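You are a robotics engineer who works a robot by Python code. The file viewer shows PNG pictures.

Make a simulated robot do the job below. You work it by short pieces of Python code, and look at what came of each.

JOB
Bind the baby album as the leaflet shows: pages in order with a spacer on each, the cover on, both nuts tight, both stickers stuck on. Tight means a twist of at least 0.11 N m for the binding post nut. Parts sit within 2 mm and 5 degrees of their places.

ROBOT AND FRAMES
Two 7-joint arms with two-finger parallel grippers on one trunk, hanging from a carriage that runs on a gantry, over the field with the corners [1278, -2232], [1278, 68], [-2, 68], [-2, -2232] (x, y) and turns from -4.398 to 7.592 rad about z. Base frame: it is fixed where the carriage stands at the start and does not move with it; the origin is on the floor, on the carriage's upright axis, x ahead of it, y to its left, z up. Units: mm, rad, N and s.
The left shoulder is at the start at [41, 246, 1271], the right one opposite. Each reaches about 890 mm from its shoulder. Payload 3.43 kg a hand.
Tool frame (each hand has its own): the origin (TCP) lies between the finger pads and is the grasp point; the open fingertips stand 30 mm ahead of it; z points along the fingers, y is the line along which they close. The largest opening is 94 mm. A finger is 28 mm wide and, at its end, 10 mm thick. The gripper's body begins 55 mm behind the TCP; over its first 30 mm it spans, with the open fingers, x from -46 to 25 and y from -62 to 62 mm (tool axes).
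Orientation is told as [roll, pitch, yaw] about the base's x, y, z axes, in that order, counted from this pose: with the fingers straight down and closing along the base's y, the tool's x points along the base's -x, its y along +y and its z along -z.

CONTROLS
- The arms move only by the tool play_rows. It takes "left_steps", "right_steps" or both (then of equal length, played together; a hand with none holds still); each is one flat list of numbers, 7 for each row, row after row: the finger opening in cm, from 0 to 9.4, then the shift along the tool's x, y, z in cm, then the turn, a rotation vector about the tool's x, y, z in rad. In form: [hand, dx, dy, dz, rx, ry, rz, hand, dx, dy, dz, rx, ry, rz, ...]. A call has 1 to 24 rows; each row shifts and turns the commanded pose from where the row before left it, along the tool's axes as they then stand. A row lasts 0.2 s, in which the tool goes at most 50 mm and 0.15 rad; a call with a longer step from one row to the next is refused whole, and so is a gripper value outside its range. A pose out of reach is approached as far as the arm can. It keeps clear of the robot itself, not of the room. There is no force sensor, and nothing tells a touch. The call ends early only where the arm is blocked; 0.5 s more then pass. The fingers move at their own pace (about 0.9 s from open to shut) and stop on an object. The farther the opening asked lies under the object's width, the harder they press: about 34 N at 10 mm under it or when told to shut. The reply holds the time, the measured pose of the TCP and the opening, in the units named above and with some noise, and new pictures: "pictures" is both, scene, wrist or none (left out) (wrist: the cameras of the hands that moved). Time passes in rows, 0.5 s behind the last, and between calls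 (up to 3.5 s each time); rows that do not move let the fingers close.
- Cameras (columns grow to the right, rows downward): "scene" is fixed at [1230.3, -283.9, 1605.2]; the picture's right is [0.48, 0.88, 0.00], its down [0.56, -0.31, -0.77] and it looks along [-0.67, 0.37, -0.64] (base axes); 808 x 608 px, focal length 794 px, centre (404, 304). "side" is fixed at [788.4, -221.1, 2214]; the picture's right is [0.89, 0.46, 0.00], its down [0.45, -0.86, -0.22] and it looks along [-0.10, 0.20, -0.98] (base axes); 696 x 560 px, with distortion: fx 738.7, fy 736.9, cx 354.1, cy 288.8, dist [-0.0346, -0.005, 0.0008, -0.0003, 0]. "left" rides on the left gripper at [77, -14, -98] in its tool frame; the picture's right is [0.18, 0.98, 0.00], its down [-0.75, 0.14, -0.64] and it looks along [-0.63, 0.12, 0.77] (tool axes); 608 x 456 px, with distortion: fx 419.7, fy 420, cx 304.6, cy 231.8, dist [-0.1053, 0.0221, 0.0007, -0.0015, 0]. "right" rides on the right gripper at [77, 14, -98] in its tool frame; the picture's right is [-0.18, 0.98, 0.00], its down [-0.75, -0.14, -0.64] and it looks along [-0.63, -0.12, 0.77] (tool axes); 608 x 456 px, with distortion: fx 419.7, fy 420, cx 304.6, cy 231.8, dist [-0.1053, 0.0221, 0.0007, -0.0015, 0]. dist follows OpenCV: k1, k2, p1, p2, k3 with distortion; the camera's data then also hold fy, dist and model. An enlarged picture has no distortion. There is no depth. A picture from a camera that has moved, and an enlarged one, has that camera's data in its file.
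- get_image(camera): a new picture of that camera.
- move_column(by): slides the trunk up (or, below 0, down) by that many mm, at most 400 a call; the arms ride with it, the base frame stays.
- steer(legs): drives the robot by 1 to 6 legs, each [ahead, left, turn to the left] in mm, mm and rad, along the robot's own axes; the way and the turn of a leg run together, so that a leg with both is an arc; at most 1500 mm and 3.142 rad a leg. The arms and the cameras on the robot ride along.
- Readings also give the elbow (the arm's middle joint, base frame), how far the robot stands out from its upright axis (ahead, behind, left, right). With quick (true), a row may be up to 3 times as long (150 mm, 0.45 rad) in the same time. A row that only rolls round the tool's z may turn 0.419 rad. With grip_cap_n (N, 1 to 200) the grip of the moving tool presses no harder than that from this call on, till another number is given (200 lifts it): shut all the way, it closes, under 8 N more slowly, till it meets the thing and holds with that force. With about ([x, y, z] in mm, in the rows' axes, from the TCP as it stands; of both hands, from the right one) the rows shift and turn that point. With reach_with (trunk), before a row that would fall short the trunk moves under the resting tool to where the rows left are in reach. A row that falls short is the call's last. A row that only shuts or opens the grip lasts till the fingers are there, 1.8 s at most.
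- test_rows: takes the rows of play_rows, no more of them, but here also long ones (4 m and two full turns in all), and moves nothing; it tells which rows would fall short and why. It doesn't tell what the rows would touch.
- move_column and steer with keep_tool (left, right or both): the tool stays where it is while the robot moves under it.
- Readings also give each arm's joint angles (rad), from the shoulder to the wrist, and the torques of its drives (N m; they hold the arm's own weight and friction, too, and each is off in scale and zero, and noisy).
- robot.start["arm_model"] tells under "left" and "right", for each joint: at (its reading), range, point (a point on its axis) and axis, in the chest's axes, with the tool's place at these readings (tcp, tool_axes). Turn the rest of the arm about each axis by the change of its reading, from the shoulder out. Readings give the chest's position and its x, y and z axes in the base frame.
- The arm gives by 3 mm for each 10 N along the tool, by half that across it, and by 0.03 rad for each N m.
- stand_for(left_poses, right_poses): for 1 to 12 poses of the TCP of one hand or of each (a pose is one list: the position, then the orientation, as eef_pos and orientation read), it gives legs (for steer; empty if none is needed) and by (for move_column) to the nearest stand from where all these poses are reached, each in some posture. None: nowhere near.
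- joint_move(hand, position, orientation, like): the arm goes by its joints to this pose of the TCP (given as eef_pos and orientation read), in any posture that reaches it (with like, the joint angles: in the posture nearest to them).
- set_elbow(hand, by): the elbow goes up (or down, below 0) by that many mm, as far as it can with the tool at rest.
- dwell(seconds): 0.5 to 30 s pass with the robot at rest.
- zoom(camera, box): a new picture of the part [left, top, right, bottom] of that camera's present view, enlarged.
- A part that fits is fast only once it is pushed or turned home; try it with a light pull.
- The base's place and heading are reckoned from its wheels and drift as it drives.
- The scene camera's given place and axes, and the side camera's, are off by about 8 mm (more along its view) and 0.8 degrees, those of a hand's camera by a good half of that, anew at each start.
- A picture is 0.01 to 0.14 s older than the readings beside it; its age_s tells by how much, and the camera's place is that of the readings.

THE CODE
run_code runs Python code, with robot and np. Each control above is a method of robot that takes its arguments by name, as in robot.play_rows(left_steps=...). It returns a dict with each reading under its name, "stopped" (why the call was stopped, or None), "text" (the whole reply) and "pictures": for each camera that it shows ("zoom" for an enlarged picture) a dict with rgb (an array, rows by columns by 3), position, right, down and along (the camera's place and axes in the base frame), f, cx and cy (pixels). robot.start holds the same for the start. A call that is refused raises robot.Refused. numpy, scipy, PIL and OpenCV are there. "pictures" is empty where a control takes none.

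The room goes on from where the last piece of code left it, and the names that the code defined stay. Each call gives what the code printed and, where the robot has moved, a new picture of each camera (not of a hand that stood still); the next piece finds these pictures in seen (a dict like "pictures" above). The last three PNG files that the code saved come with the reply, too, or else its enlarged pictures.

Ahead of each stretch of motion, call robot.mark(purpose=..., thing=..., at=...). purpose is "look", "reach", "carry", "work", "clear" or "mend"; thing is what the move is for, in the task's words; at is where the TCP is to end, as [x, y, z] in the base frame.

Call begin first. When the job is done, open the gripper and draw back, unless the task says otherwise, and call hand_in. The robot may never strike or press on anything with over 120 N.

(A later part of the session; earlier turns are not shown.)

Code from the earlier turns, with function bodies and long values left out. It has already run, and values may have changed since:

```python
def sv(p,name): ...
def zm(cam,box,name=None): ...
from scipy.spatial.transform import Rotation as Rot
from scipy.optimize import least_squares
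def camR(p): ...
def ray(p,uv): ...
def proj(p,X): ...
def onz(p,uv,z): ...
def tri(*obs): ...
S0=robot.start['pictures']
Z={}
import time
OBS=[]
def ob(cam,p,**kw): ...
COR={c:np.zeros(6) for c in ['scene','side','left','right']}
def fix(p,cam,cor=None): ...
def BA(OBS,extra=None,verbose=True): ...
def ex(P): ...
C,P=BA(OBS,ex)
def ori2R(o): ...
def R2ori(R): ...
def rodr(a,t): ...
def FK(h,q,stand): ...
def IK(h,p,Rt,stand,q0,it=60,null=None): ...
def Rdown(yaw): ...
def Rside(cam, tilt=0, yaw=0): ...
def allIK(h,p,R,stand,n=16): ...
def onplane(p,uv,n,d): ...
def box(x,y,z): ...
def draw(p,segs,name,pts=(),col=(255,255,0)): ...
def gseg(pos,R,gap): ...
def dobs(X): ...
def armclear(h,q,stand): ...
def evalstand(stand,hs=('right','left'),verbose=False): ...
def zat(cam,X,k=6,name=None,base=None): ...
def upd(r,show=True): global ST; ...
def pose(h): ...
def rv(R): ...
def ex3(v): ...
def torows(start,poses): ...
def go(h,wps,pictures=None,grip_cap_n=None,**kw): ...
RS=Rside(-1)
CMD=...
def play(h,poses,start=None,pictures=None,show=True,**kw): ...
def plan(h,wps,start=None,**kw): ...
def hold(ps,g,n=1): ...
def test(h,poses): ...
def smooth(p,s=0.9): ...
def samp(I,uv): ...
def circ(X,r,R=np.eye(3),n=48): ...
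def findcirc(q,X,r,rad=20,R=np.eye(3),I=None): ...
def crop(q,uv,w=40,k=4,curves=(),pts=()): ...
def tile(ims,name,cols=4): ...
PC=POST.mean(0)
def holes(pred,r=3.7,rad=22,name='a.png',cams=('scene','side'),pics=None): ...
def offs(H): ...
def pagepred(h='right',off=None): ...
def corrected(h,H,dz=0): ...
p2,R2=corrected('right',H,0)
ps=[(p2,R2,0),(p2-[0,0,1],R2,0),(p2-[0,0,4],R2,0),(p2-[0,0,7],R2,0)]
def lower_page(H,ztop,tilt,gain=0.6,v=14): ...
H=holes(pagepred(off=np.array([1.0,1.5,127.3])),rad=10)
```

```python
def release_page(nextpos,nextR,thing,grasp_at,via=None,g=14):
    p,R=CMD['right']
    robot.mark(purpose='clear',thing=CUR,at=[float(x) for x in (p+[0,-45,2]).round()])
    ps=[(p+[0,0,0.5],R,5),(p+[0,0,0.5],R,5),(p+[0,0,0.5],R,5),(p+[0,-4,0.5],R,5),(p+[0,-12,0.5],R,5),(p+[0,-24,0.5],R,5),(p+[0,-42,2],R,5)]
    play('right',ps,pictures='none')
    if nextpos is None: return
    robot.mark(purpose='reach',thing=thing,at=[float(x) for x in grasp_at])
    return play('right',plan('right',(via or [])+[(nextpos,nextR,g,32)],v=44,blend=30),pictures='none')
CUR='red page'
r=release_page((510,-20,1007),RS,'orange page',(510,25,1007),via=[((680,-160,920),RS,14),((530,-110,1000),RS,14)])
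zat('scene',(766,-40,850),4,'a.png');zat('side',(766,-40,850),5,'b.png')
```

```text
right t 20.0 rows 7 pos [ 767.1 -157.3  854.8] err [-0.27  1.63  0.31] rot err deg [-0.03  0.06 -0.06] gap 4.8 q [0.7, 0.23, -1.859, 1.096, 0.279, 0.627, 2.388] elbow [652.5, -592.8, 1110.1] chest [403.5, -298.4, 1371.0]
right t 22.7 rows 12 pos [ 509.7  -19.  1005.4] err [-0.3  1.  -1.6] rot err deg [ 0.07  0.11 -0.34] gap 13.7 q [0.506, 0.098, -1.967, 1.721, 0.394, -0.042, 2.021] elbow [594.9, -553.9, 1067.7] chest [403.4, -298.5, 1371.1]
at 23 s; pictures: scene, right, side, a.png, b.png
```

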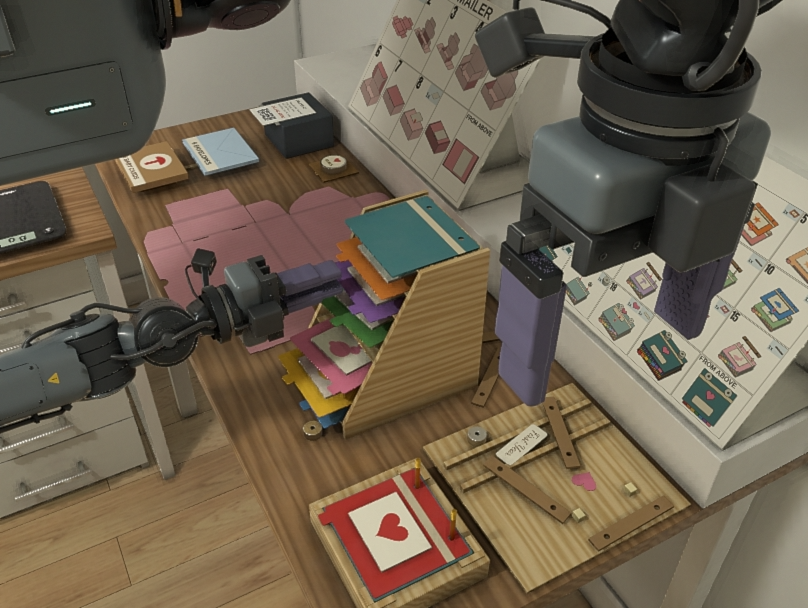

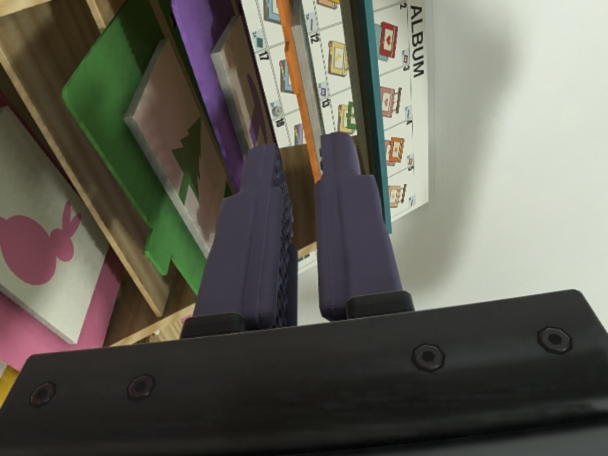

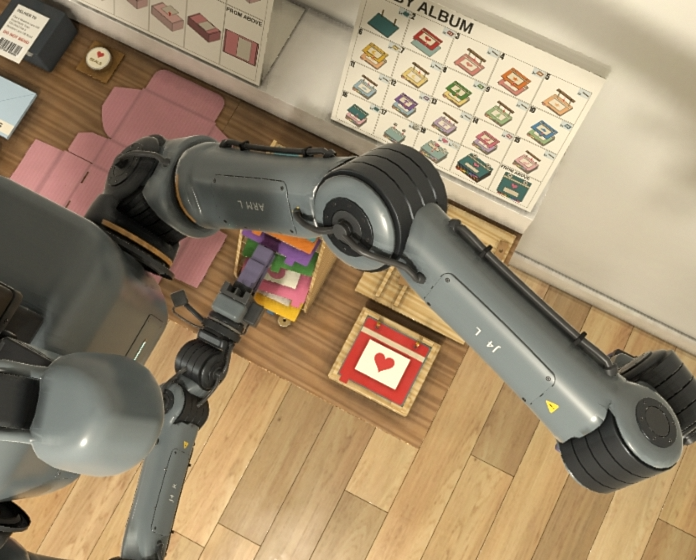

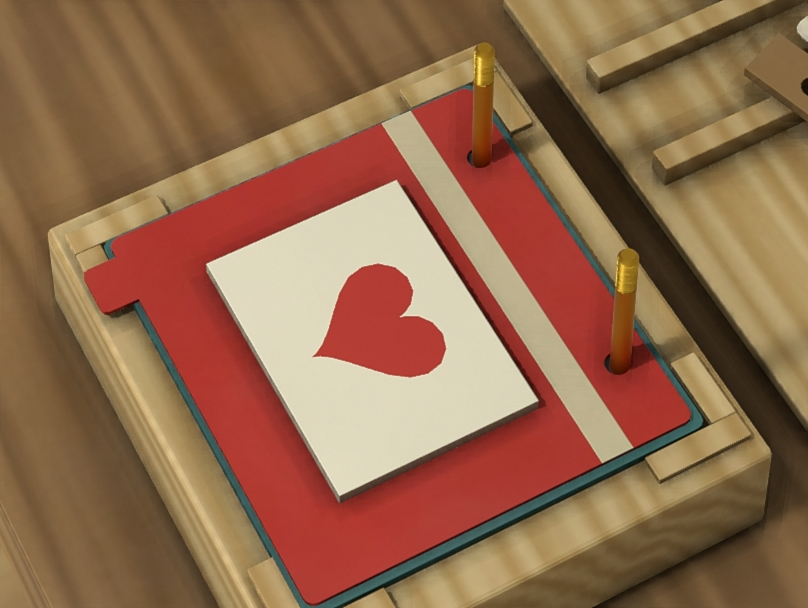

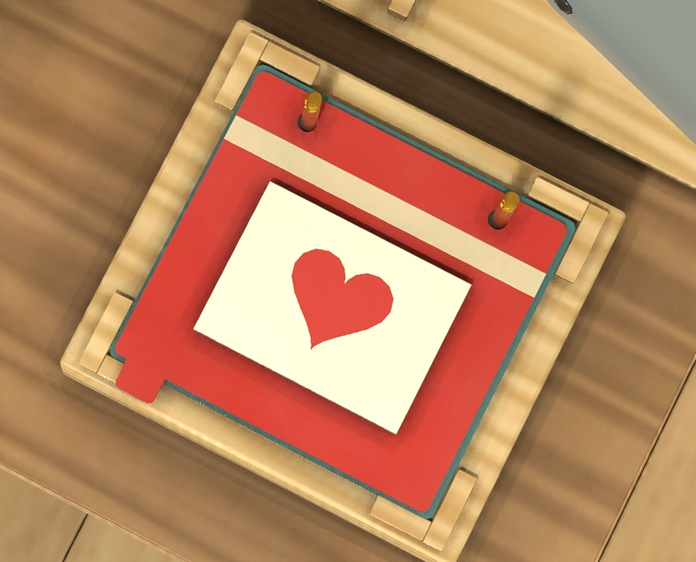

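```python
STAND=(403.4,-298.5,-0.004,1370.8)
q0=np.array(ST['left_joint angles']);print(FK('left',q0,STAND)[0],ST['left_eef_pos'])
print(FK('right',ST['right_joint angles'],STAND)[0],ST['right_eef_pos'])
s2c=(P['s2a']+P['s2b'])/2;d=P['s2b']-P['s2a'];yaw2=np.arctan2(-d[1],-d[0])-2*np.pi;print(s2c,yaw2)
tp=np.array([735,232,1090.]);q,e,m,Ps=IK('left',tp,Rdown(yaw2),STAND,[1.3,1.1,-1.8,1.8,-1.1,0,-1.5],null=0.5);print(q,e,m,Ps[3])
for u in np.linspace(0,1,7):
    qq=q0+(q-q0)*u;x,R,Ps,_=FK('left',qq,STAND);print(x,R[:,2],Ps[3],round(armclear('left',qq,STAND)))
ps=plan('left',[(tp,Rdown(yaw2/2),40)]);
ps=plan('left',[((CMD['left'][0]+tp)/2,Rdown(yaw2/2),60),(tp,Rdown(yaw2),40)],w=0.149,ease=False);print(len(ps),test('left',ps))
```

```text
[1013.42  -52.66 1353.99] [1013.6, -51.3, 1354.8]
[ 508.28  -19.04 1004.41] [509.7, -19.0, 1005.4]
[721.33 225.87 817.54] -3.500074921539058
[ 0.59  1.67 -0.71  1.95 -1.43  0.04 -1.61] 4.008761254951233e-13 0.03201107312549878 [ 457.61  286.63 1395.43]
[1013.42  -52.66 1353.99] [-0.  0. -1.] [ 713.93  -17.14 1575.4 ] 286
[ 973.53  -54.8  1206.71] [-0.23 -0.19 -0.95] [ 742.5    59.53 1490.59] 286
[ 919.65  -46.86 1113.78] [-0.33 -0.35 -0.88] [ 728.    132.32 1405.14] 282
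[ 869.9   -11.34 1060.53] [-0.3  -0.46 -0.84] [ 674.3   196.51 1340.53] 241
[ 823.28   56.47 1036.12] [-0.19 -0.46 -0.87] [ 596.    246.84 1314.26] 191
[ 775.61  145.81 1043.39] [-0.08 -0.3  -0.95] [ 515.62  278.23 1334.29] 160
[ 735.  232. 1090.] [ 0. -0. -1.] [ 457.61  286.63 1395.43] 151
24 left hand would fall short: row 20, 21, 22, 23, 24 (row 20: joint 3, 5 at its end (1 is at the shoulder); short by 14.0 mm and 0.105 rad; another posture of the arm reaches the last pose; with reach_with the robot looks for a place from which the rows are in reach)
at 23 s; pictures: scene, side
```

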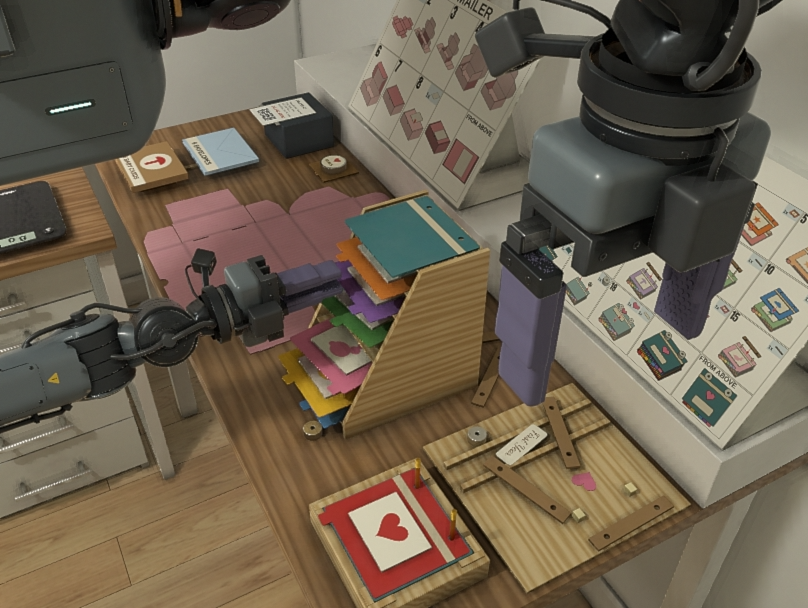

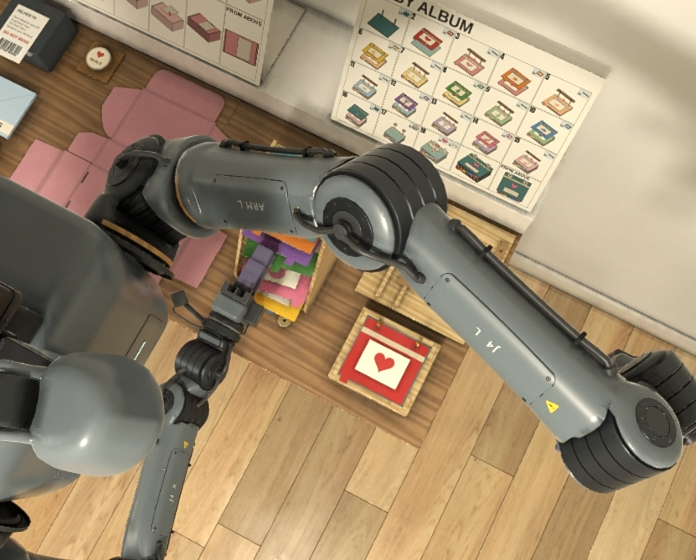

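```python
def manifold(h,p,R,q0,stand=None,step=0.06,n=60):
    stand=stand or STAND;q,e,m,Ps=IK(h,np.array(p,float),R,stand,q0);out=[(q,m,Ps)] if e<1 else []
    for sg in (1,-1):
        qq=q.copy();prev=None;lst=[]
        for i in range(n):
            x,Rr,Ps,As=FK(h,qq,stand);J=np.r_[np.cross(As,x-Ps).T/300,As.T];v=np.linalg.svd(J)[2][-1]
            v=v*(np.sign(v@prev) if prev is not None else sg*np.sign(v[2]));prev=v
            qq,e,m,Ps=IK(h,np.array(p,float),R,stand,qq+step*v,it=15)
            if e>1 or m<0.005: break
            lst.append((qq,m,Ps))
        out=out+lst if sg>0 else lst[::-1]+out
    return out
for tp in [(735,232,1090),(735,232,1040)]:
    M=manifold('left',tp,Rdown(yaw2),[1.4,1.3,-1.8,1.8,-1.2,0,-1.2])
    for q,m,Ps in M[::5]: print(tp,q,round(m,2),Ps[3].round(),round(armclear('left',q,STAND)))
```

```text
(735, 232, 1040) [ 2.38  1.65 -2.54  1.89 -1.44 -0.1  -1.66] 0.03 [ 459.  287. 1347.] 151
(735, 232, 1040) [ 2.16  1.63 -2.34  1.89 -1.41 -0.09 -1.66] 0.05 [ 460.  287. 1354.] 151
(735, 232, 1040) [ 1.94  1.62 -2.13  1.89 -1.4  -0.08 -1.65] 0.07 [ 461.  287. 1359.] 151
(735, 232, 1040) [ 1.73  1.62 -1.93  1.9  -1.38 -0.07 -1.65] 0.08 [ 461.  287. 1362.] 151
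(735, 232, 1040) [ 1.51  1.61 -1.72  1.9  -1.37 -0.06 -1.65] 0.09 [ 462.  287. 1365.] 151
(735, 232, 1040) [ 1.3   1.61 -1.51  1.9  -1.36 -0.06 -1.64] 0.1 [ 463.  287. 1368.] 151
(735, 232, 1040) [ 1.08  1.61 -1.3   1.9  -1.35 -0.05 -1.64] 0.11 [ 463.  287. 1371.] 151
(735, 232, 1040) [ 0.86  1.62 -1.1   1.9  -1.34 -0.05 -1.64] 0.13 [ 464.  287. 1374.] 151
(735, 232, 1040) [ 0.64  1.63 -0.89  1.9  -1.32 -0.04 -1.63] 0.14 [ 465.  287. 1378.] 151
(735, 232, 1040) [ 0.43  1.64 -0.69  1.91 -1.3  -0.03 -1.63] 0.16 [ 466.  287. 1384.] 151
(735, 232, 1040) [ 0.2   1.67 -0.5   1.91 -1.26 -0.01 -1.62] 0.2 [ 469.  286. 1394.] 152
(735, 232, 1040) [-0.02  1.74 -0.34  1.93 -1.17  0.03 -1.59] 0.29 [ 476.  283. 1416.] 155
(735, 232, 1040) [-0.2   1.87 -0.29  1.95 -1.01  0.1  -1.53] 0.46 [ 493.  274. 1455.] 164
(735, 232, 1040) [-0.32  2.03 -0.32  1.97 -0.81  0.17 -1.46] 0.54 [ 518.  256. 1494.] 182
(735, 232, 1040) [-0.42  2.18 -0.37  1.98 -0.6   0.22 -1.38] 0.39 [ 547.  232. 1527.] 192
(735, 232, 1040) [-0.51  2.33 -0.44  2.   -0.39  0.25 -1.29] 0.24 [ 580.  202. 1551.] 192
at 23 s; pictures: none, as the robot has not moved
```

```python
tp=np.array([718,230,1000.]);M=manifold('left',tp,Rdown(yaw2),[1.4,1.3,-1.8,1.8,-1.2,0,-1.2])
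for q,m,Ps in M[::6]: print(q,round(m,2),Ps[3].round())
q=min(M,key=lambda a:abs(a[0][2]+1.6))[0];print(q)
for u in np.linspace(0,1,7):
    qq=q0+(q-q0)*u;x,R,Ps,_=FK('left',qq,STAND);print(x,R[:,2],Ps[3],round(armclear('left',qq,STAND)))
def jm(h,p,R,like):
    r=upd(robot.joint_move(hand=h,position=[float(x) for x in p],orientation=[float(x) for x in R2ori(R)],like=[float(x) for x in like]));CMD[h]=(np.array(p,float),R.copy());return r
robot.mark(purpose='reach',thing='spacer',at=[721,226,841])
r=jm('left',tp,Rdown(yaw2),q)
Z['l2']=zm('left',[150,60,470,340],'a.png')
```

```text
[ 2.26  1.67 -2.54  1.89 -1.32 -0.15 -1.69] 0.03 [ 449.  286. 1340.]
[ 1.99  1.65 -2.3   1.9  -1.28 -0.13 -1.68] 0.18 [ 452.  287. 1351.]
[ 1.73  1.63 -2.06  1.9  -1.26 -0.12 -1.67] 0.21 [ 454.  287. 1357.]
[ 1.47  1.63 -1.81  1.91 -1.24 -0.11 -1.66] 0.23 [ 456.  287. 1362.]
[ 1.21  1.63 -1.57  1.91 -1.22 -0.1  -1.66] 0.24 [ 458.  287. 1366.]
[ 0.95  1.63 -1.32  1.91 -1.21 -0.09 -1.65] 0.26 [ 459.  287. 1371.]
[ 0.68  1.63 -1.07  1.91 -1.19 -0.08 -1.65] 0.28 [ 461.  287. 1376.]
[ 0.42  1.65 -0.83  1.92 -1.16 -0.07 -1.64] 0.3 [ 464.  287. 1382.]
[ 0.15  1.68 -0.6   1.92 -1.12 -0.05 -1.62] 0.35 [ 468.  286. 1393.]
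[-0.12  1.75 -0.4   1.93 -1.03 -0.01 -1.59] 0.44 [ 480.  283. 1415.]
[-0.34  1.9  -0.33  1.96 -0.83  0.06 -1.52] 0.56 [ 507.  271. 1456.]
[-0.49  2.09 -0.36  1.97 -0.6   0.12 -1.42] 0.48 [ 545.  247. 1496.]
[-0.61  2.27 -0.42  1.99 -0.35  0.16 -1.31] 0.3 [ 589.  215. 1524.]
[-0.74  2.45 -0.5   1.99 -0.09  0.18 -1.2 ] 0.12 [ 634.  175. 1538.]
[ 1.25  1.63 -1.61  1.91 -1.23 -0.1  -1.66]
[1013.42  -52.66 1353.99] [-0.  0. -1.] [ 713.93  -17.14 1575.4 ] 286
[ 989.33   -3.92 1235.96] [-0.14 -0.07 -0.99] [ 729.21   59.93 1519.14] 286
[ 946.56   34.5  1138.47] [-0.21 -0.15 -0.97] [ 717.    131.47 1458.05] 286
[ 894.47   71.14 1065.33] [-0.21 -0.2  -0.96] [ 677.32  193.41 1403.25] 245
[ 838.39  113.85 1017.17] [-0.15 -0.21 -0.96] [ 614.71  242.02 1365.08] 196
[779.62 167.17 994.57] [-0.08 -0.15 -0.99] [ 537.65  274.17 1351.3 ] 164
[ 718.  230. 1000.] [-0.  0. -1.] [ 457.31  287.5  1365.7 ] 149
t 27.3 stopped None base [402.9, -300.8, -0.007] chest [404.1, -299.3, 1373.7]
  left [718.6, 229.5, 999.6] [0.0, 0.002, 2.784] 93.9 [1.354, 1.623, -1.717, 1.906, -1.222, -0.108, -1.662]
  right [509.7, -19.2, 1005.2] [1.572, 0.002, -0.006] 13.7 [0.517, 0.093, -1.983, 1.712, 0.41, -0.038, 2.032]
at 27 s; pictures: scene, left, side, a.png
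```

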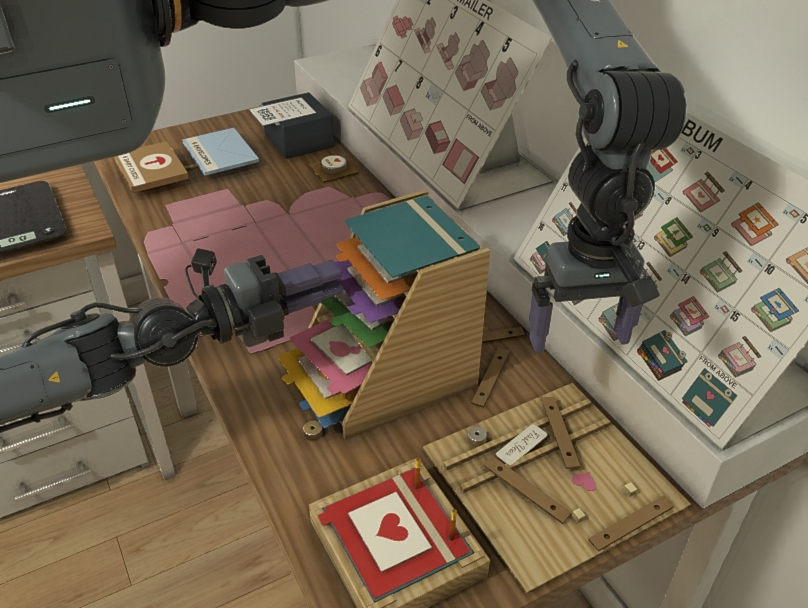

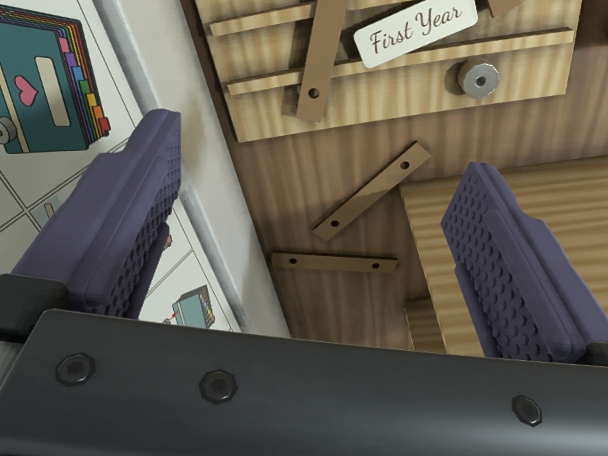

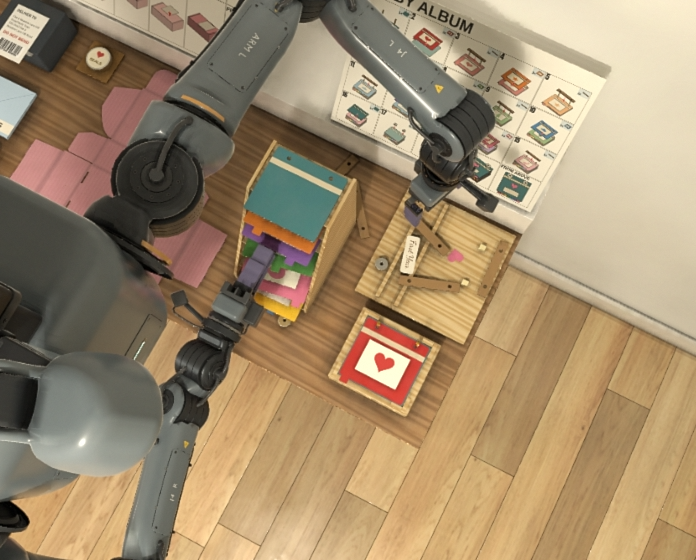

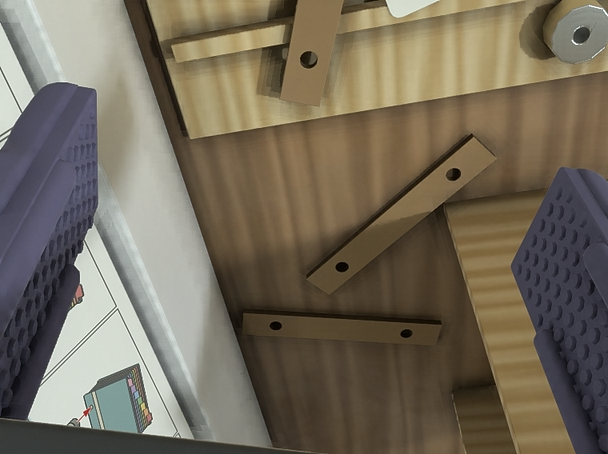

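```python
q=fix(robot.get_image(camera='left')['pictures']['left'],'left')
for uv in [(292,335),(400,345),(406,302)]: print(onz(q,uv,800))
zm('left',[230,230,480,360],'a.png')
zm('side',[130,90,300,300],'b.png')
zm('scene',[90,50,400,260],'c.png')
```

```text
[398.88 301.91 800.  ]
[355.61 177.8  800.  ]
[434.6  169.62 800.  ]
at 27 s; pictures: a.png, b.png, c.png
```

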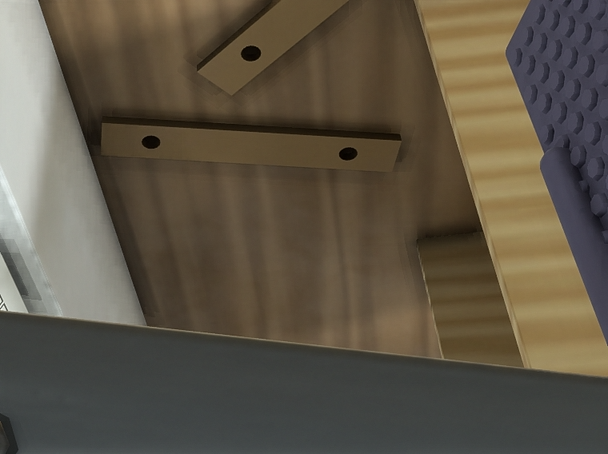

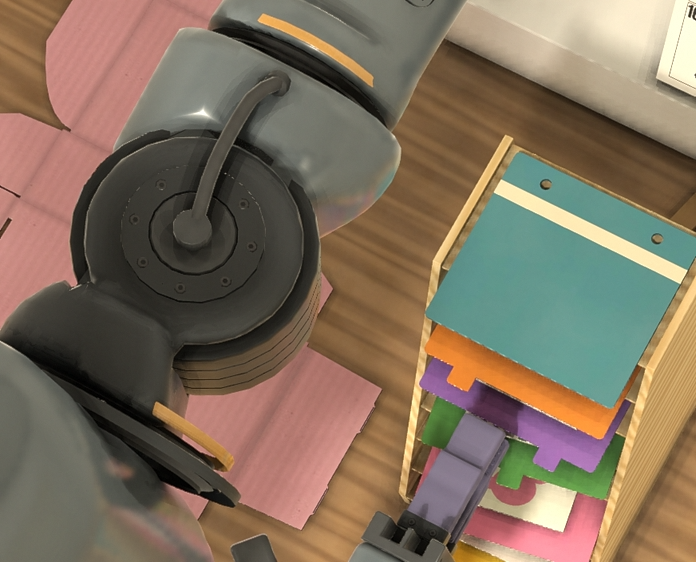

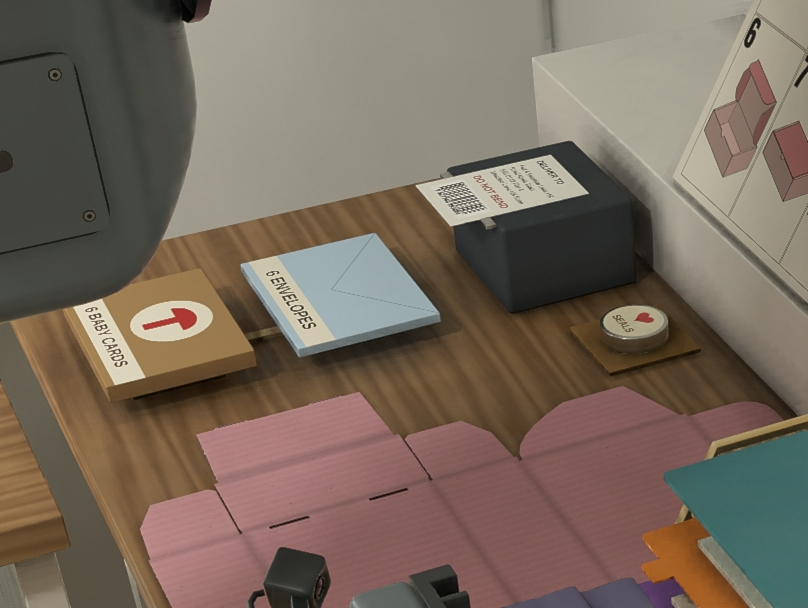

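```python
zm('side',[205,130,305,260],'a.png')
zm('side',[400,200,696,560],'b.png')
zm('right',[0,0,300,400],'c.png')
```

```text
at 27 s; pictures: a.png, b.png, c.png
```

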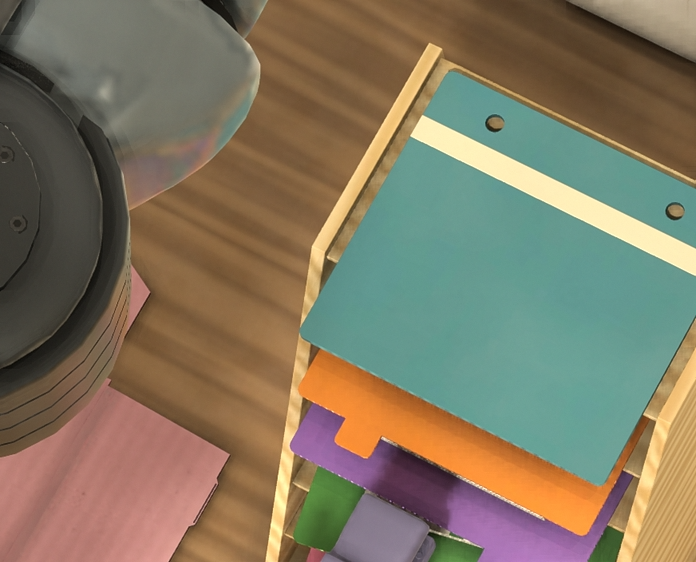

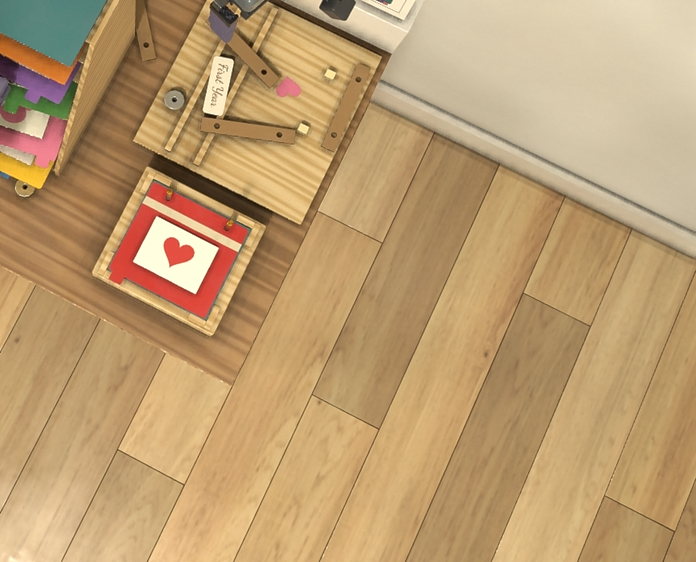

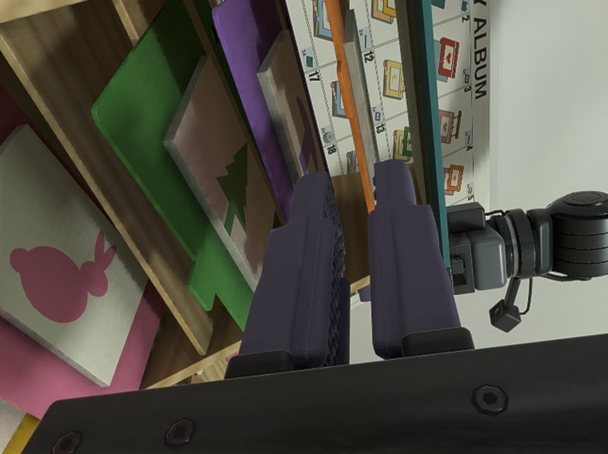

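```python
p,R=CMD['left']
draw(fix(zat('scene',p+[0,0,0],6),'scene'),gseg(p,R,93.9),'a.png')
draw(fix(zat('side',p+[0,0,30],6),'side'),gseg(p,R,93.9),'b.png')
Z['l3']=zm('left',[190,0,600,300])
q=fix(Z['l3'],'left')
draw(q,[],'c.png',[P[k] for k in ['s2a','s4a','nut1','trBL','trFL']])
```

```text
at 27 s; pictures: a.png, b.png, c.png
```

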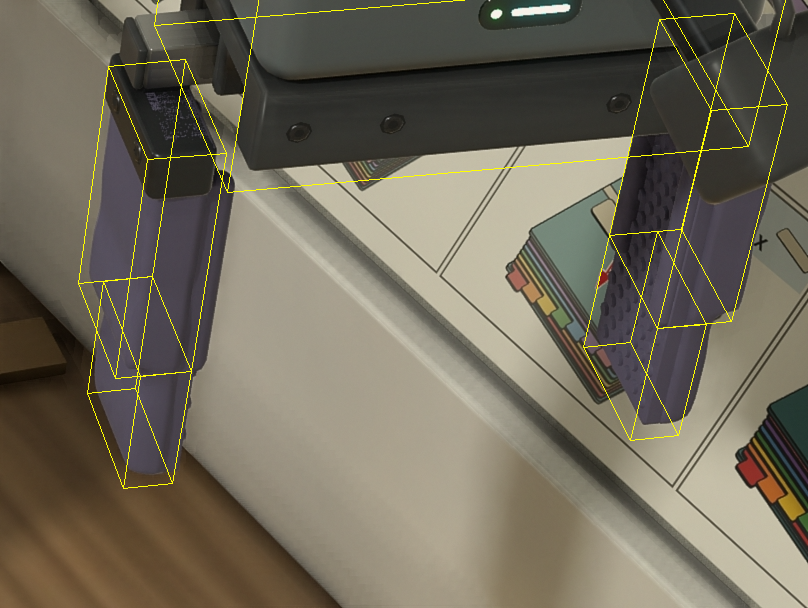

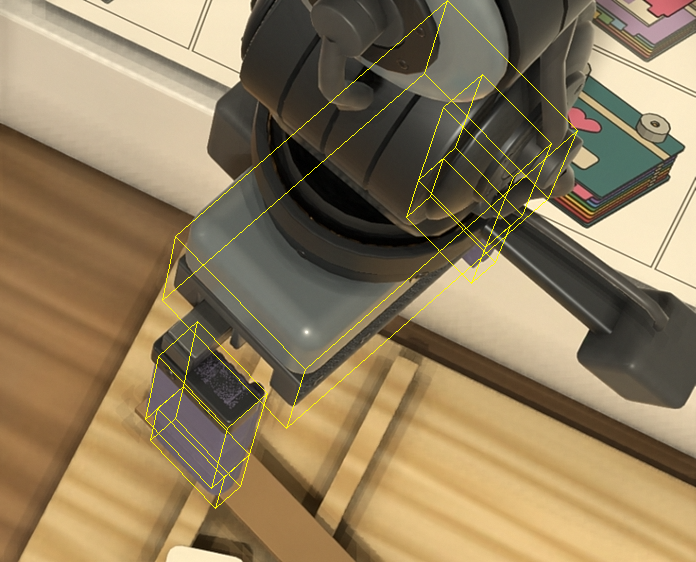

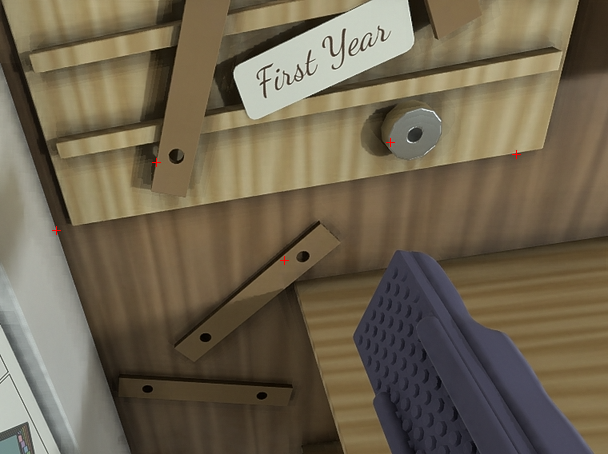

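```python
pl_=robot.get_image(camera='left')['pictures']['left']
print({k:np.round(v,4) for k,v in pl_.items() if k not in('rgb','model')})
print({k:np.round(v,4) for k,v in Z['l3'].items() if k not in('rgb','model')})
print(p+R@[77,-14,-98],R@[-0.63,0.12,0.77],R@[0.18,0.98,0])
print(proj(pl_,P['s2a']),proj(fix(pl_,'left'),P['s2a']),'seen (314,93)')
print(proj(pl_,P['nut1']),proj(fix(pl_,'left'),P['nut1']),'seen (481,81)')
print(onz(pl_,(314,93),817.5),onz(Z['l3'],(176.5,156.5),817.5),onz(pl_,(481,81),817),onz(Z['l3'],(414.5,134.5),817))
for k in ['s2a','nut1']: print(onz(Z['l_tray'],{'s2a':(397,119),'nut1':(181,56)}[k],817.3),P[k])
draw(fix(pl_,'left'),gseg(p,R,93.9)[12:],'a.png')
```

```text
{'position': array([ 796.2,  215. , 1098.1]), 'right': array([-0.17, -0.98, -0.  ]), 'down': array([-0.76,  0.13,  0.64]), 'along': array([-0.63,  0.11, -0.77]), 'f': np.float64(419.7), 'cx': np.float64(304.6), 'cy': np.float64(231.8), 'fy': np.float64(420.0), 'dist': array([-0.11,  0.02,  0.  , -0.  ,  0.  ]), 'age_s': np.float64(0.045)}
{'position': array([ 796.2,  215. , 1098.1]), 'right': array([-0.17, -0.98, -0.  ]), 'down': array([-0.76,  0.13,  0.64]), 'along': array([-0.63,  0.11, -0.77]), 'f': np.float64(577.2), 'cx': np.float64(163.7), 'cy': np.float64(349.1), 'age_s': np.float64(0.045)}
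[ 795.02  216.09 1098.  ] [-0.63  0.11 -0.77] [-0.18 -0.98  0.  ]
[297.26  99.68] [299.94  97.99] seen (314,93)
[460.08  88.06] [464.84  86.18] seen (481,81)
[686.58 227.67 817.5 ] [686.34 227.9  817.5 ] [677.01 112.38 817.  ] [677.02 112.67 817.  ]
[681.65 241.69 817.3 ] [683.82 239.92 817.54]
[671.8  128.01 817.3 ] [673.93 126.78 816.88]
at 27 s; pictures: a.png
```

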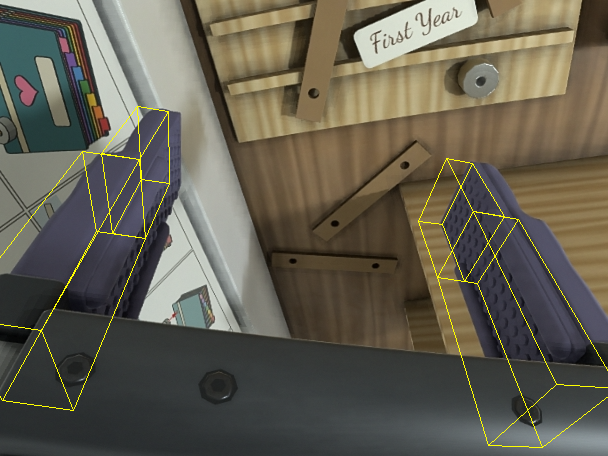

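```python
Z['lf1']=zm('left',[100,90,260,260],'a.png')
Z['lf2']=zm('left',[410,140,570,310],'b.png')
Z['scf']=zat('scene',p+[0,0,-5],6,'c.png')
for k in ['lf1','lf2']:
    print([ (proj(Z[k],p+R@[x,y,30])).round() for y in (-47,47) for x in (14,-14)])
```

```text
[array([275.,  72.]), array([280., 257.]), array([988., 194.]), array([916., 354.])]
[array([-542.,  -58.]), array([-537.,  125.]), array([161.,  62.]), array([ 90., 220.])]
at 27 s; pictures: a.png, b.png, c.png
```

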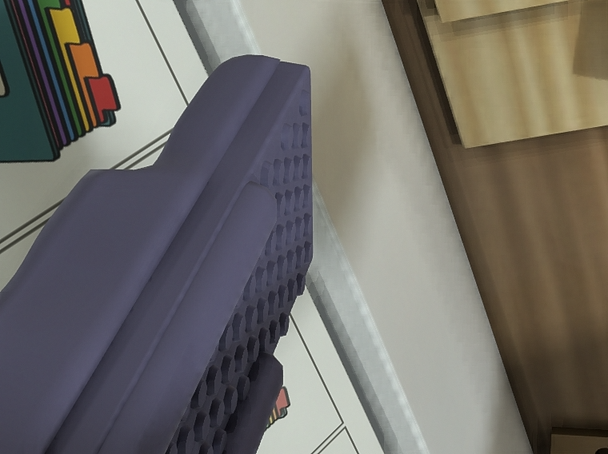

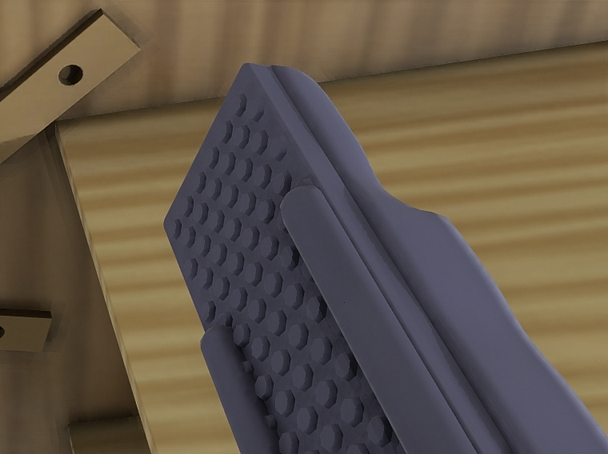

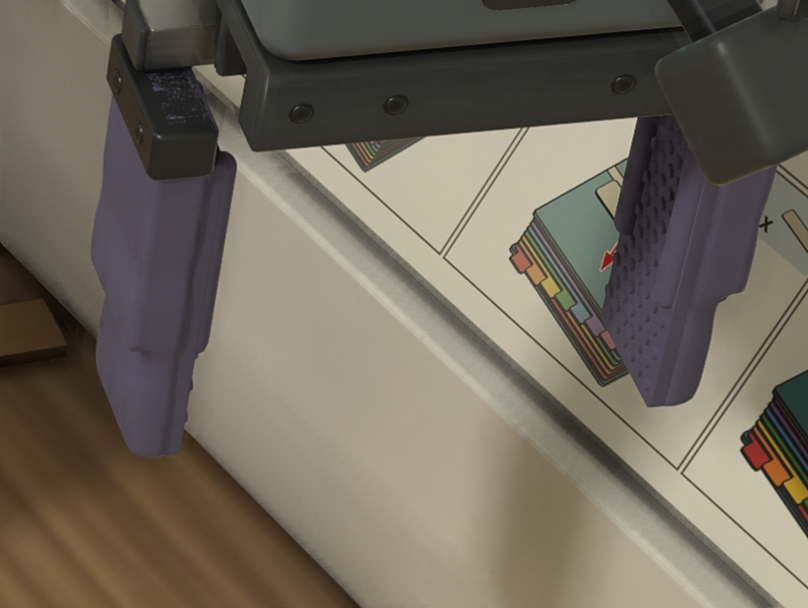

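```python
Z['ls1']=zm('left',[40,330,260,420],'a.png')
Z['ls2']=zm('left',[470,360,590,450],'b.png')
pr_,Rr_=CMD['right']
Z['scr']=zat('scene',pr_+Rr_@[0,0,-30],6,'c.png')
```

```text
at 27 s; pictures: a.png, b.png, c.png
```

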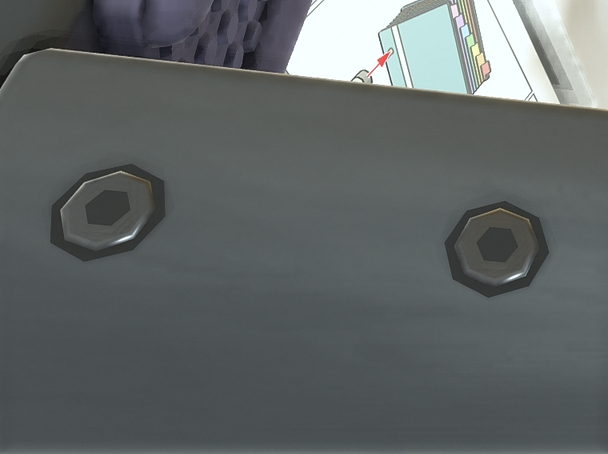

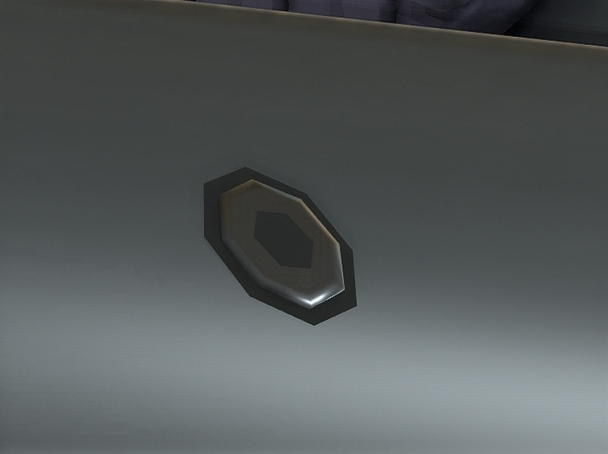

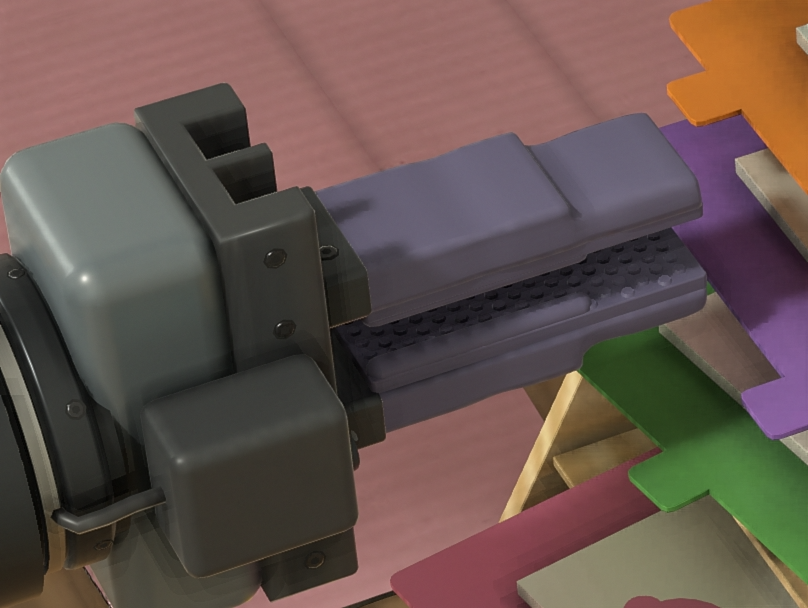

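```python
TP={('left',0):(np.array([609.6,249.3,1254.2]),ori2R([-0.0005,0,-0.0005])),('right',0):(np.array([567.4,-162.6,1173.6]),ori2R([0,0,0.001])),
    ('right',2):(np.array([510.1,-84.4,917.1]),ori2R([1.572,0.001,0.002])),('left',3):(np.array([718.4,229.8,999.9]),ori2R([0,0.001,2.784])),('right',3):(np.array([509.7,-19.1,1005.4]),ori2R([1.572,0.002,-0.006]))}
MN={'left':(np.array([77,-14,-98.]),camR(S0['left'])@TP['left',0][1]),'right':(np.array([77,14,-98.]),camR(S0['right'])@TP['right',0][1])}
O2=[(c,p_,uv,n,0) for c,p_,uv,n in OBS if n!='ledgeFR']
def ob2(cam,p,t,**kw):
    q={k:v for k,v in p.items() if k!='rgb'}
    for n,uv in kw.items(): O2.append((cam,q,np.array(uv,float),n,t))
ob2('left',Z['l3'],3,s2a=(176.5,156.5),nut1=(414.5,134.5),s4a=(303,256.5),s4b=(205,337.5),s5a=(147.5,388.5),s5b=(261.5,395.5),trFL=(542,149),trBL=(73,224))
ob2('side',Z['sd_up'],0,s5a=(543.5,117))
c5=zat('scene',(560,250,804),6);q=fix(c5,'scene')
for n,X in [('s5a',(518.9,286.6,804)),('s4b',(558.6,241.7,804))]:
    uv,s=findcirc(q,X,3.7,25);print(n,uv,s);ob2('scene',c5,0,**{n:uv})
ob2('right',Z['r1'],2,puFR=(391,335),orFR=(467,298),covFR=(542,269))
ob2('right',Z['r1b'],2,nut2top=(161,415),bluetabR=(166,374))
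# tool points: name = T_hand_feature
ob2('left',Z['lf1'],3,T_left_pad_p_m=(310,67),T_left_pad_m_m=(312,262))
ob2('left',Z['lf2'],3,T_left_pad_p_p=(246,63),T_left_pad_m_p=(164,224))
ob2('left',Z['ls1'],3,T_left_so_p_m=(108,208),T_left_si_p_m=(497,245))
ob2('left',Z['ls2'],3,T_left_si_p_p=(284,240))
ob2('scene',Z['scf'],3,T_left_so_p_p=(302,113),T_left_si_p_p=(397,104),T_left_si_p_m=(624,85),T_left_pad_p_m=(648,405),T_left_pad_m_m=(603,322),T_left_pad_p_p=(181,452))
ob2('scene',Z['scr'],3,T_right_so_m_p=(275,258),T_right_si_m_p=(285,329),T_right_so_m_m=(316,560))
ob2('scene',Z['sc_rg'],0,T_right_so_m_m=(244,380),T_right_si_m_m=(294,368),T_right_so_m_p=(460,327))
ob2('scene',Z['sc_ledge'],0,T_left_so_m_m=(394,55.5),T_left_si_m_m=(416.5,50))
for nm,uv in dict(so_p_m=(42,393),si_p_m=(141,387),si_p_p=(428,356),so_p_p=(555,339)).items(): ob2('right',S0['right'],0,**{'T_right_'+nm:uv})
GAP={('left',3):93.9}
def toolpt(n,g,gap=93.9):
    _,h,f,sx,sy=n.split('_');sx=1 if sx=='p' else -1;sy=1 if sy=='p' else -1
    if f=='pad': return np.array([sx*g[4],sy*(gap/2+g[5]),g[6]])
    return np.array([sx*g[0],sy*(g[2] if f=='si' else g[3]),g[1]])
def handcam(h,p,T,c):
    pos,R=T;m,Rm=MN[h];R2=Rot.from_rotvec(c[:3]).as_matrix().T@Rm@R.T
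    q=dict(p);q['position']=pos+R@(m+c[3:]@Rm);q['right'],q['down'],q['along']=R2;return q
G=np.array([22.,-64,19.3,35.3,13,1.5,30]);G0=np.zeros(4)
def BA2(O2,P0):
    cams=list(COR);keys=list(TP);names=sorted({o[3] for o in O2 if not o[3].startswith('T_')});names=[n for n in names if sum(o[3]==n for o in O2)>1]
    idx={n:i for i,n in enumerate(names)};O=[o for o in O2 if o[3] in idx or o[3].startswith('T_')];nk=len(keys);o0=24+4+7+6*nk
    sig={'scene':(0.009,8),'side':(0.009,8),'left':(0.007,4),'right':(0.007,4)}
    def unpack(x):
        C={c:x[6*i:6*i+6] for i,c in enumerate(cams)};g0=x[24:28];g=x[28:35];T={}
        for i,k in enumerate(keys):
            e=x[35+6*i:41+6*i];p,R=TP[k];p=p+e[:3];R=ex3(e[3:])@R
            if k[1]==0: Rz=rodr([0,0,1],g0[3]);p=Rz@(p-[400,-300,0])+[400,-300,0]+g0[:3];R=Rz@R
            T[k]=(p,R)
        return C,g0,g,T,x[o0:].reshape(-1,3)
    def res(x):
        C,g0,g,T,Pw=unpack(x);r=[];cache={}
        for c,p,uv,n,t in O:
            if id(p) not in cache: cache[id(p)]=fix(p,c,C[c]) if c in('scene','side') else handcam(c,p,T[c,t],C[c])
            if n.startswith('T_'):
                k=(n.split('_')[1],t);X=T[k][0]+T[k][1]@toolpt(n,g,GAP.get(k,93.9));s=max(1.2,p['f']/np.linalg.norm(X-cache[id(p)]['position'])*(0.4 if 'pad' in n else 0.15))
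            else: X=Pw[idx[n]];s=1.2
            r.extend((proj(cache[id(p)],X)-uv)/s)
        for c in cams: r.extend(C[c][:3]/sig[c][0]);r.extend(C[c][3:]/sig[c][1])
        r.extend(g0/[3,3,0.7,0.005]);r.extend((g[4:]-[13,1.5,30])/[1,1,0.4])
        r.extend((x[35:o0].reshape(-1,6)/[0.7,0.7,0.7,0.002,0.002,0.002]).ravel());r.extend(ex({n:Pw[idx[n]] for n in names}))
        return np.array(r)
    x0=np.r_[np.concatenate([COR[c] for c in cams]),G0,G,np.zeros(6*nk),np.concatenate([P0[n] for n in names])]
    s=least_squares(res,x0,loss='soft_l1',x_scale='jac',max_nfev=25)
    C,g0,g,T,Pw=unpack(s.x);rr=res(s.x)[:2*len(O)].reshape(-1,2)
    print('rms',np.sqrt((rr**2).mean()),[(o[0],o[3],r.round(1)) for o,r in zip(O,rr) if np.abs(r).max()>2.2])
    for c in cams: print(c,np.degrees(C[c][:3]),C[c][3:])
    print('g0',g0,'g',g);print(s.x[35:o0].reshape(-1,6)*[1,1,1,1000,1000,1000])
    return C,g0,g,{n:Pw[idx[n]] for n in names}
P0=dict(P);P0.update(s4b=np.array([558.6,241.7,804]),s5a=np.array([518.9,286.6,804]))
t=time.time();C2,g0,g,P2=BA2(O2,P0);print(time.time()-t)
for n in ['p1top','p2top','p1base','s2a','s2b','s1a','s1b','s3a','s3b','s4a','s4b','s5a','nut1','nut2top','trFL','trBR','orFR','yFR','covFR','bluetabR','rackRbot']: print(n,P2[n],P2[n]-P0[n])
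```

```text
s5a [435.38 160.1 ] 7.353954450675384
s4b [370.64 311.64] 7.807430700714247
rms 0.4512646732408131 [('left', 'T_left_pad_m_m', array([ 0.1, -2.3])), ('scene', 'T_left_pad_m_m', array([-0.4, -3.1]))]
scene [-0.31 -0.07 -0.41] [-6.55 -7.5  -8.52]
side [-0.32  0.12  0.29] [3.45 0.89 8.21]
left [-0.15 -0.26  0.11] [-6.11 -2.46  7.21]
right [0.41 0.07 0.04] [-0.1  -0.11  1.1 ]
g0 [-0.38  0.9   0.06  0.  ] g [ 24.   -63.75  21.59  39.37  13.45   0.77  29.88]
[[ 0.25  0.06  0.22 -0.87 -0.48  0.13]
 [-0.28 -0.02 -0.16 -0.65  0.74  0.65]
 [ 0.24  0.16 -0.24  0.27  0.84 -0.47]
 [-0.17  0.3   0.09 -0.09  0.25  0.24]
 [-0.07 -0.23  0.06  0.08 -0.29 -0.09]]
19.044358253479004
p1top [727.16   5.61 890.59] [ 1.47 -2.46 -0.45]
p2top [806.75   5.67 890.54] [ 1.09 -2.64 -0.4 ]
p1base [727.19   5.4  836.89] [ 1.51 -2.47 -0.28]
s2a [686.02 236.46 817.22] [ 2.2  -3.46 -0.32]
s2b [760.68 208.27 817.34] [ 1.84 -3.55 -0.2 ]
s1a [738.85 117.6  817.86] [ 1.76 -3.04 -0.17]
s1b [813.4  145.33 810.37] [ 1.48 -3.38 -0.  ]
s3a [874.71 177.16 808.49] [ 1.25 -3.69  0.1 ]
s3b [871.69 257.07 808.17] [ 1.43 -4.07  0.03]
s4a [609.94 175.35 803.38] [ 2.58 -3.12 -0.31]
s4b [560.18 238.49 802.71] [ 1.58 -3.21 -1.29]
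s5a [522.35 283.51 803.25] [ 3.45 -3.09 -0.75]
nut1 [676.04 123.94 816.42] [ 2.11 -2.84 -0.46]
nut2top [560.88 -60.08 812.05] [ 2.32 -1.88 -0.24]
trFL [652.51  55.69 803.36] [ 1.8  -2.56 -0.21]
trBR [885.33 300.91 803.37] [ 1.42 -4.23 -0.17]
orFR [ 577.06   37.09 1006.7 ] [ 2.59 -2.5  -0.55]
yFR [585.54 -59.51 856.84] [ 2.04 -1.86 -0.53]
covFR [ 578.63   50.43 1037.92] [ 1.9  -2.14 -1.7 ]
bluetabR [539.66 -62.61 826.25] [ 2.44 -1.8  -0.22]
rackRbot [590.35 -27.13 799.81] [ 2.2  -2.06 -0.2 ]
at 27 s; pictures: 133_zoom.png
```

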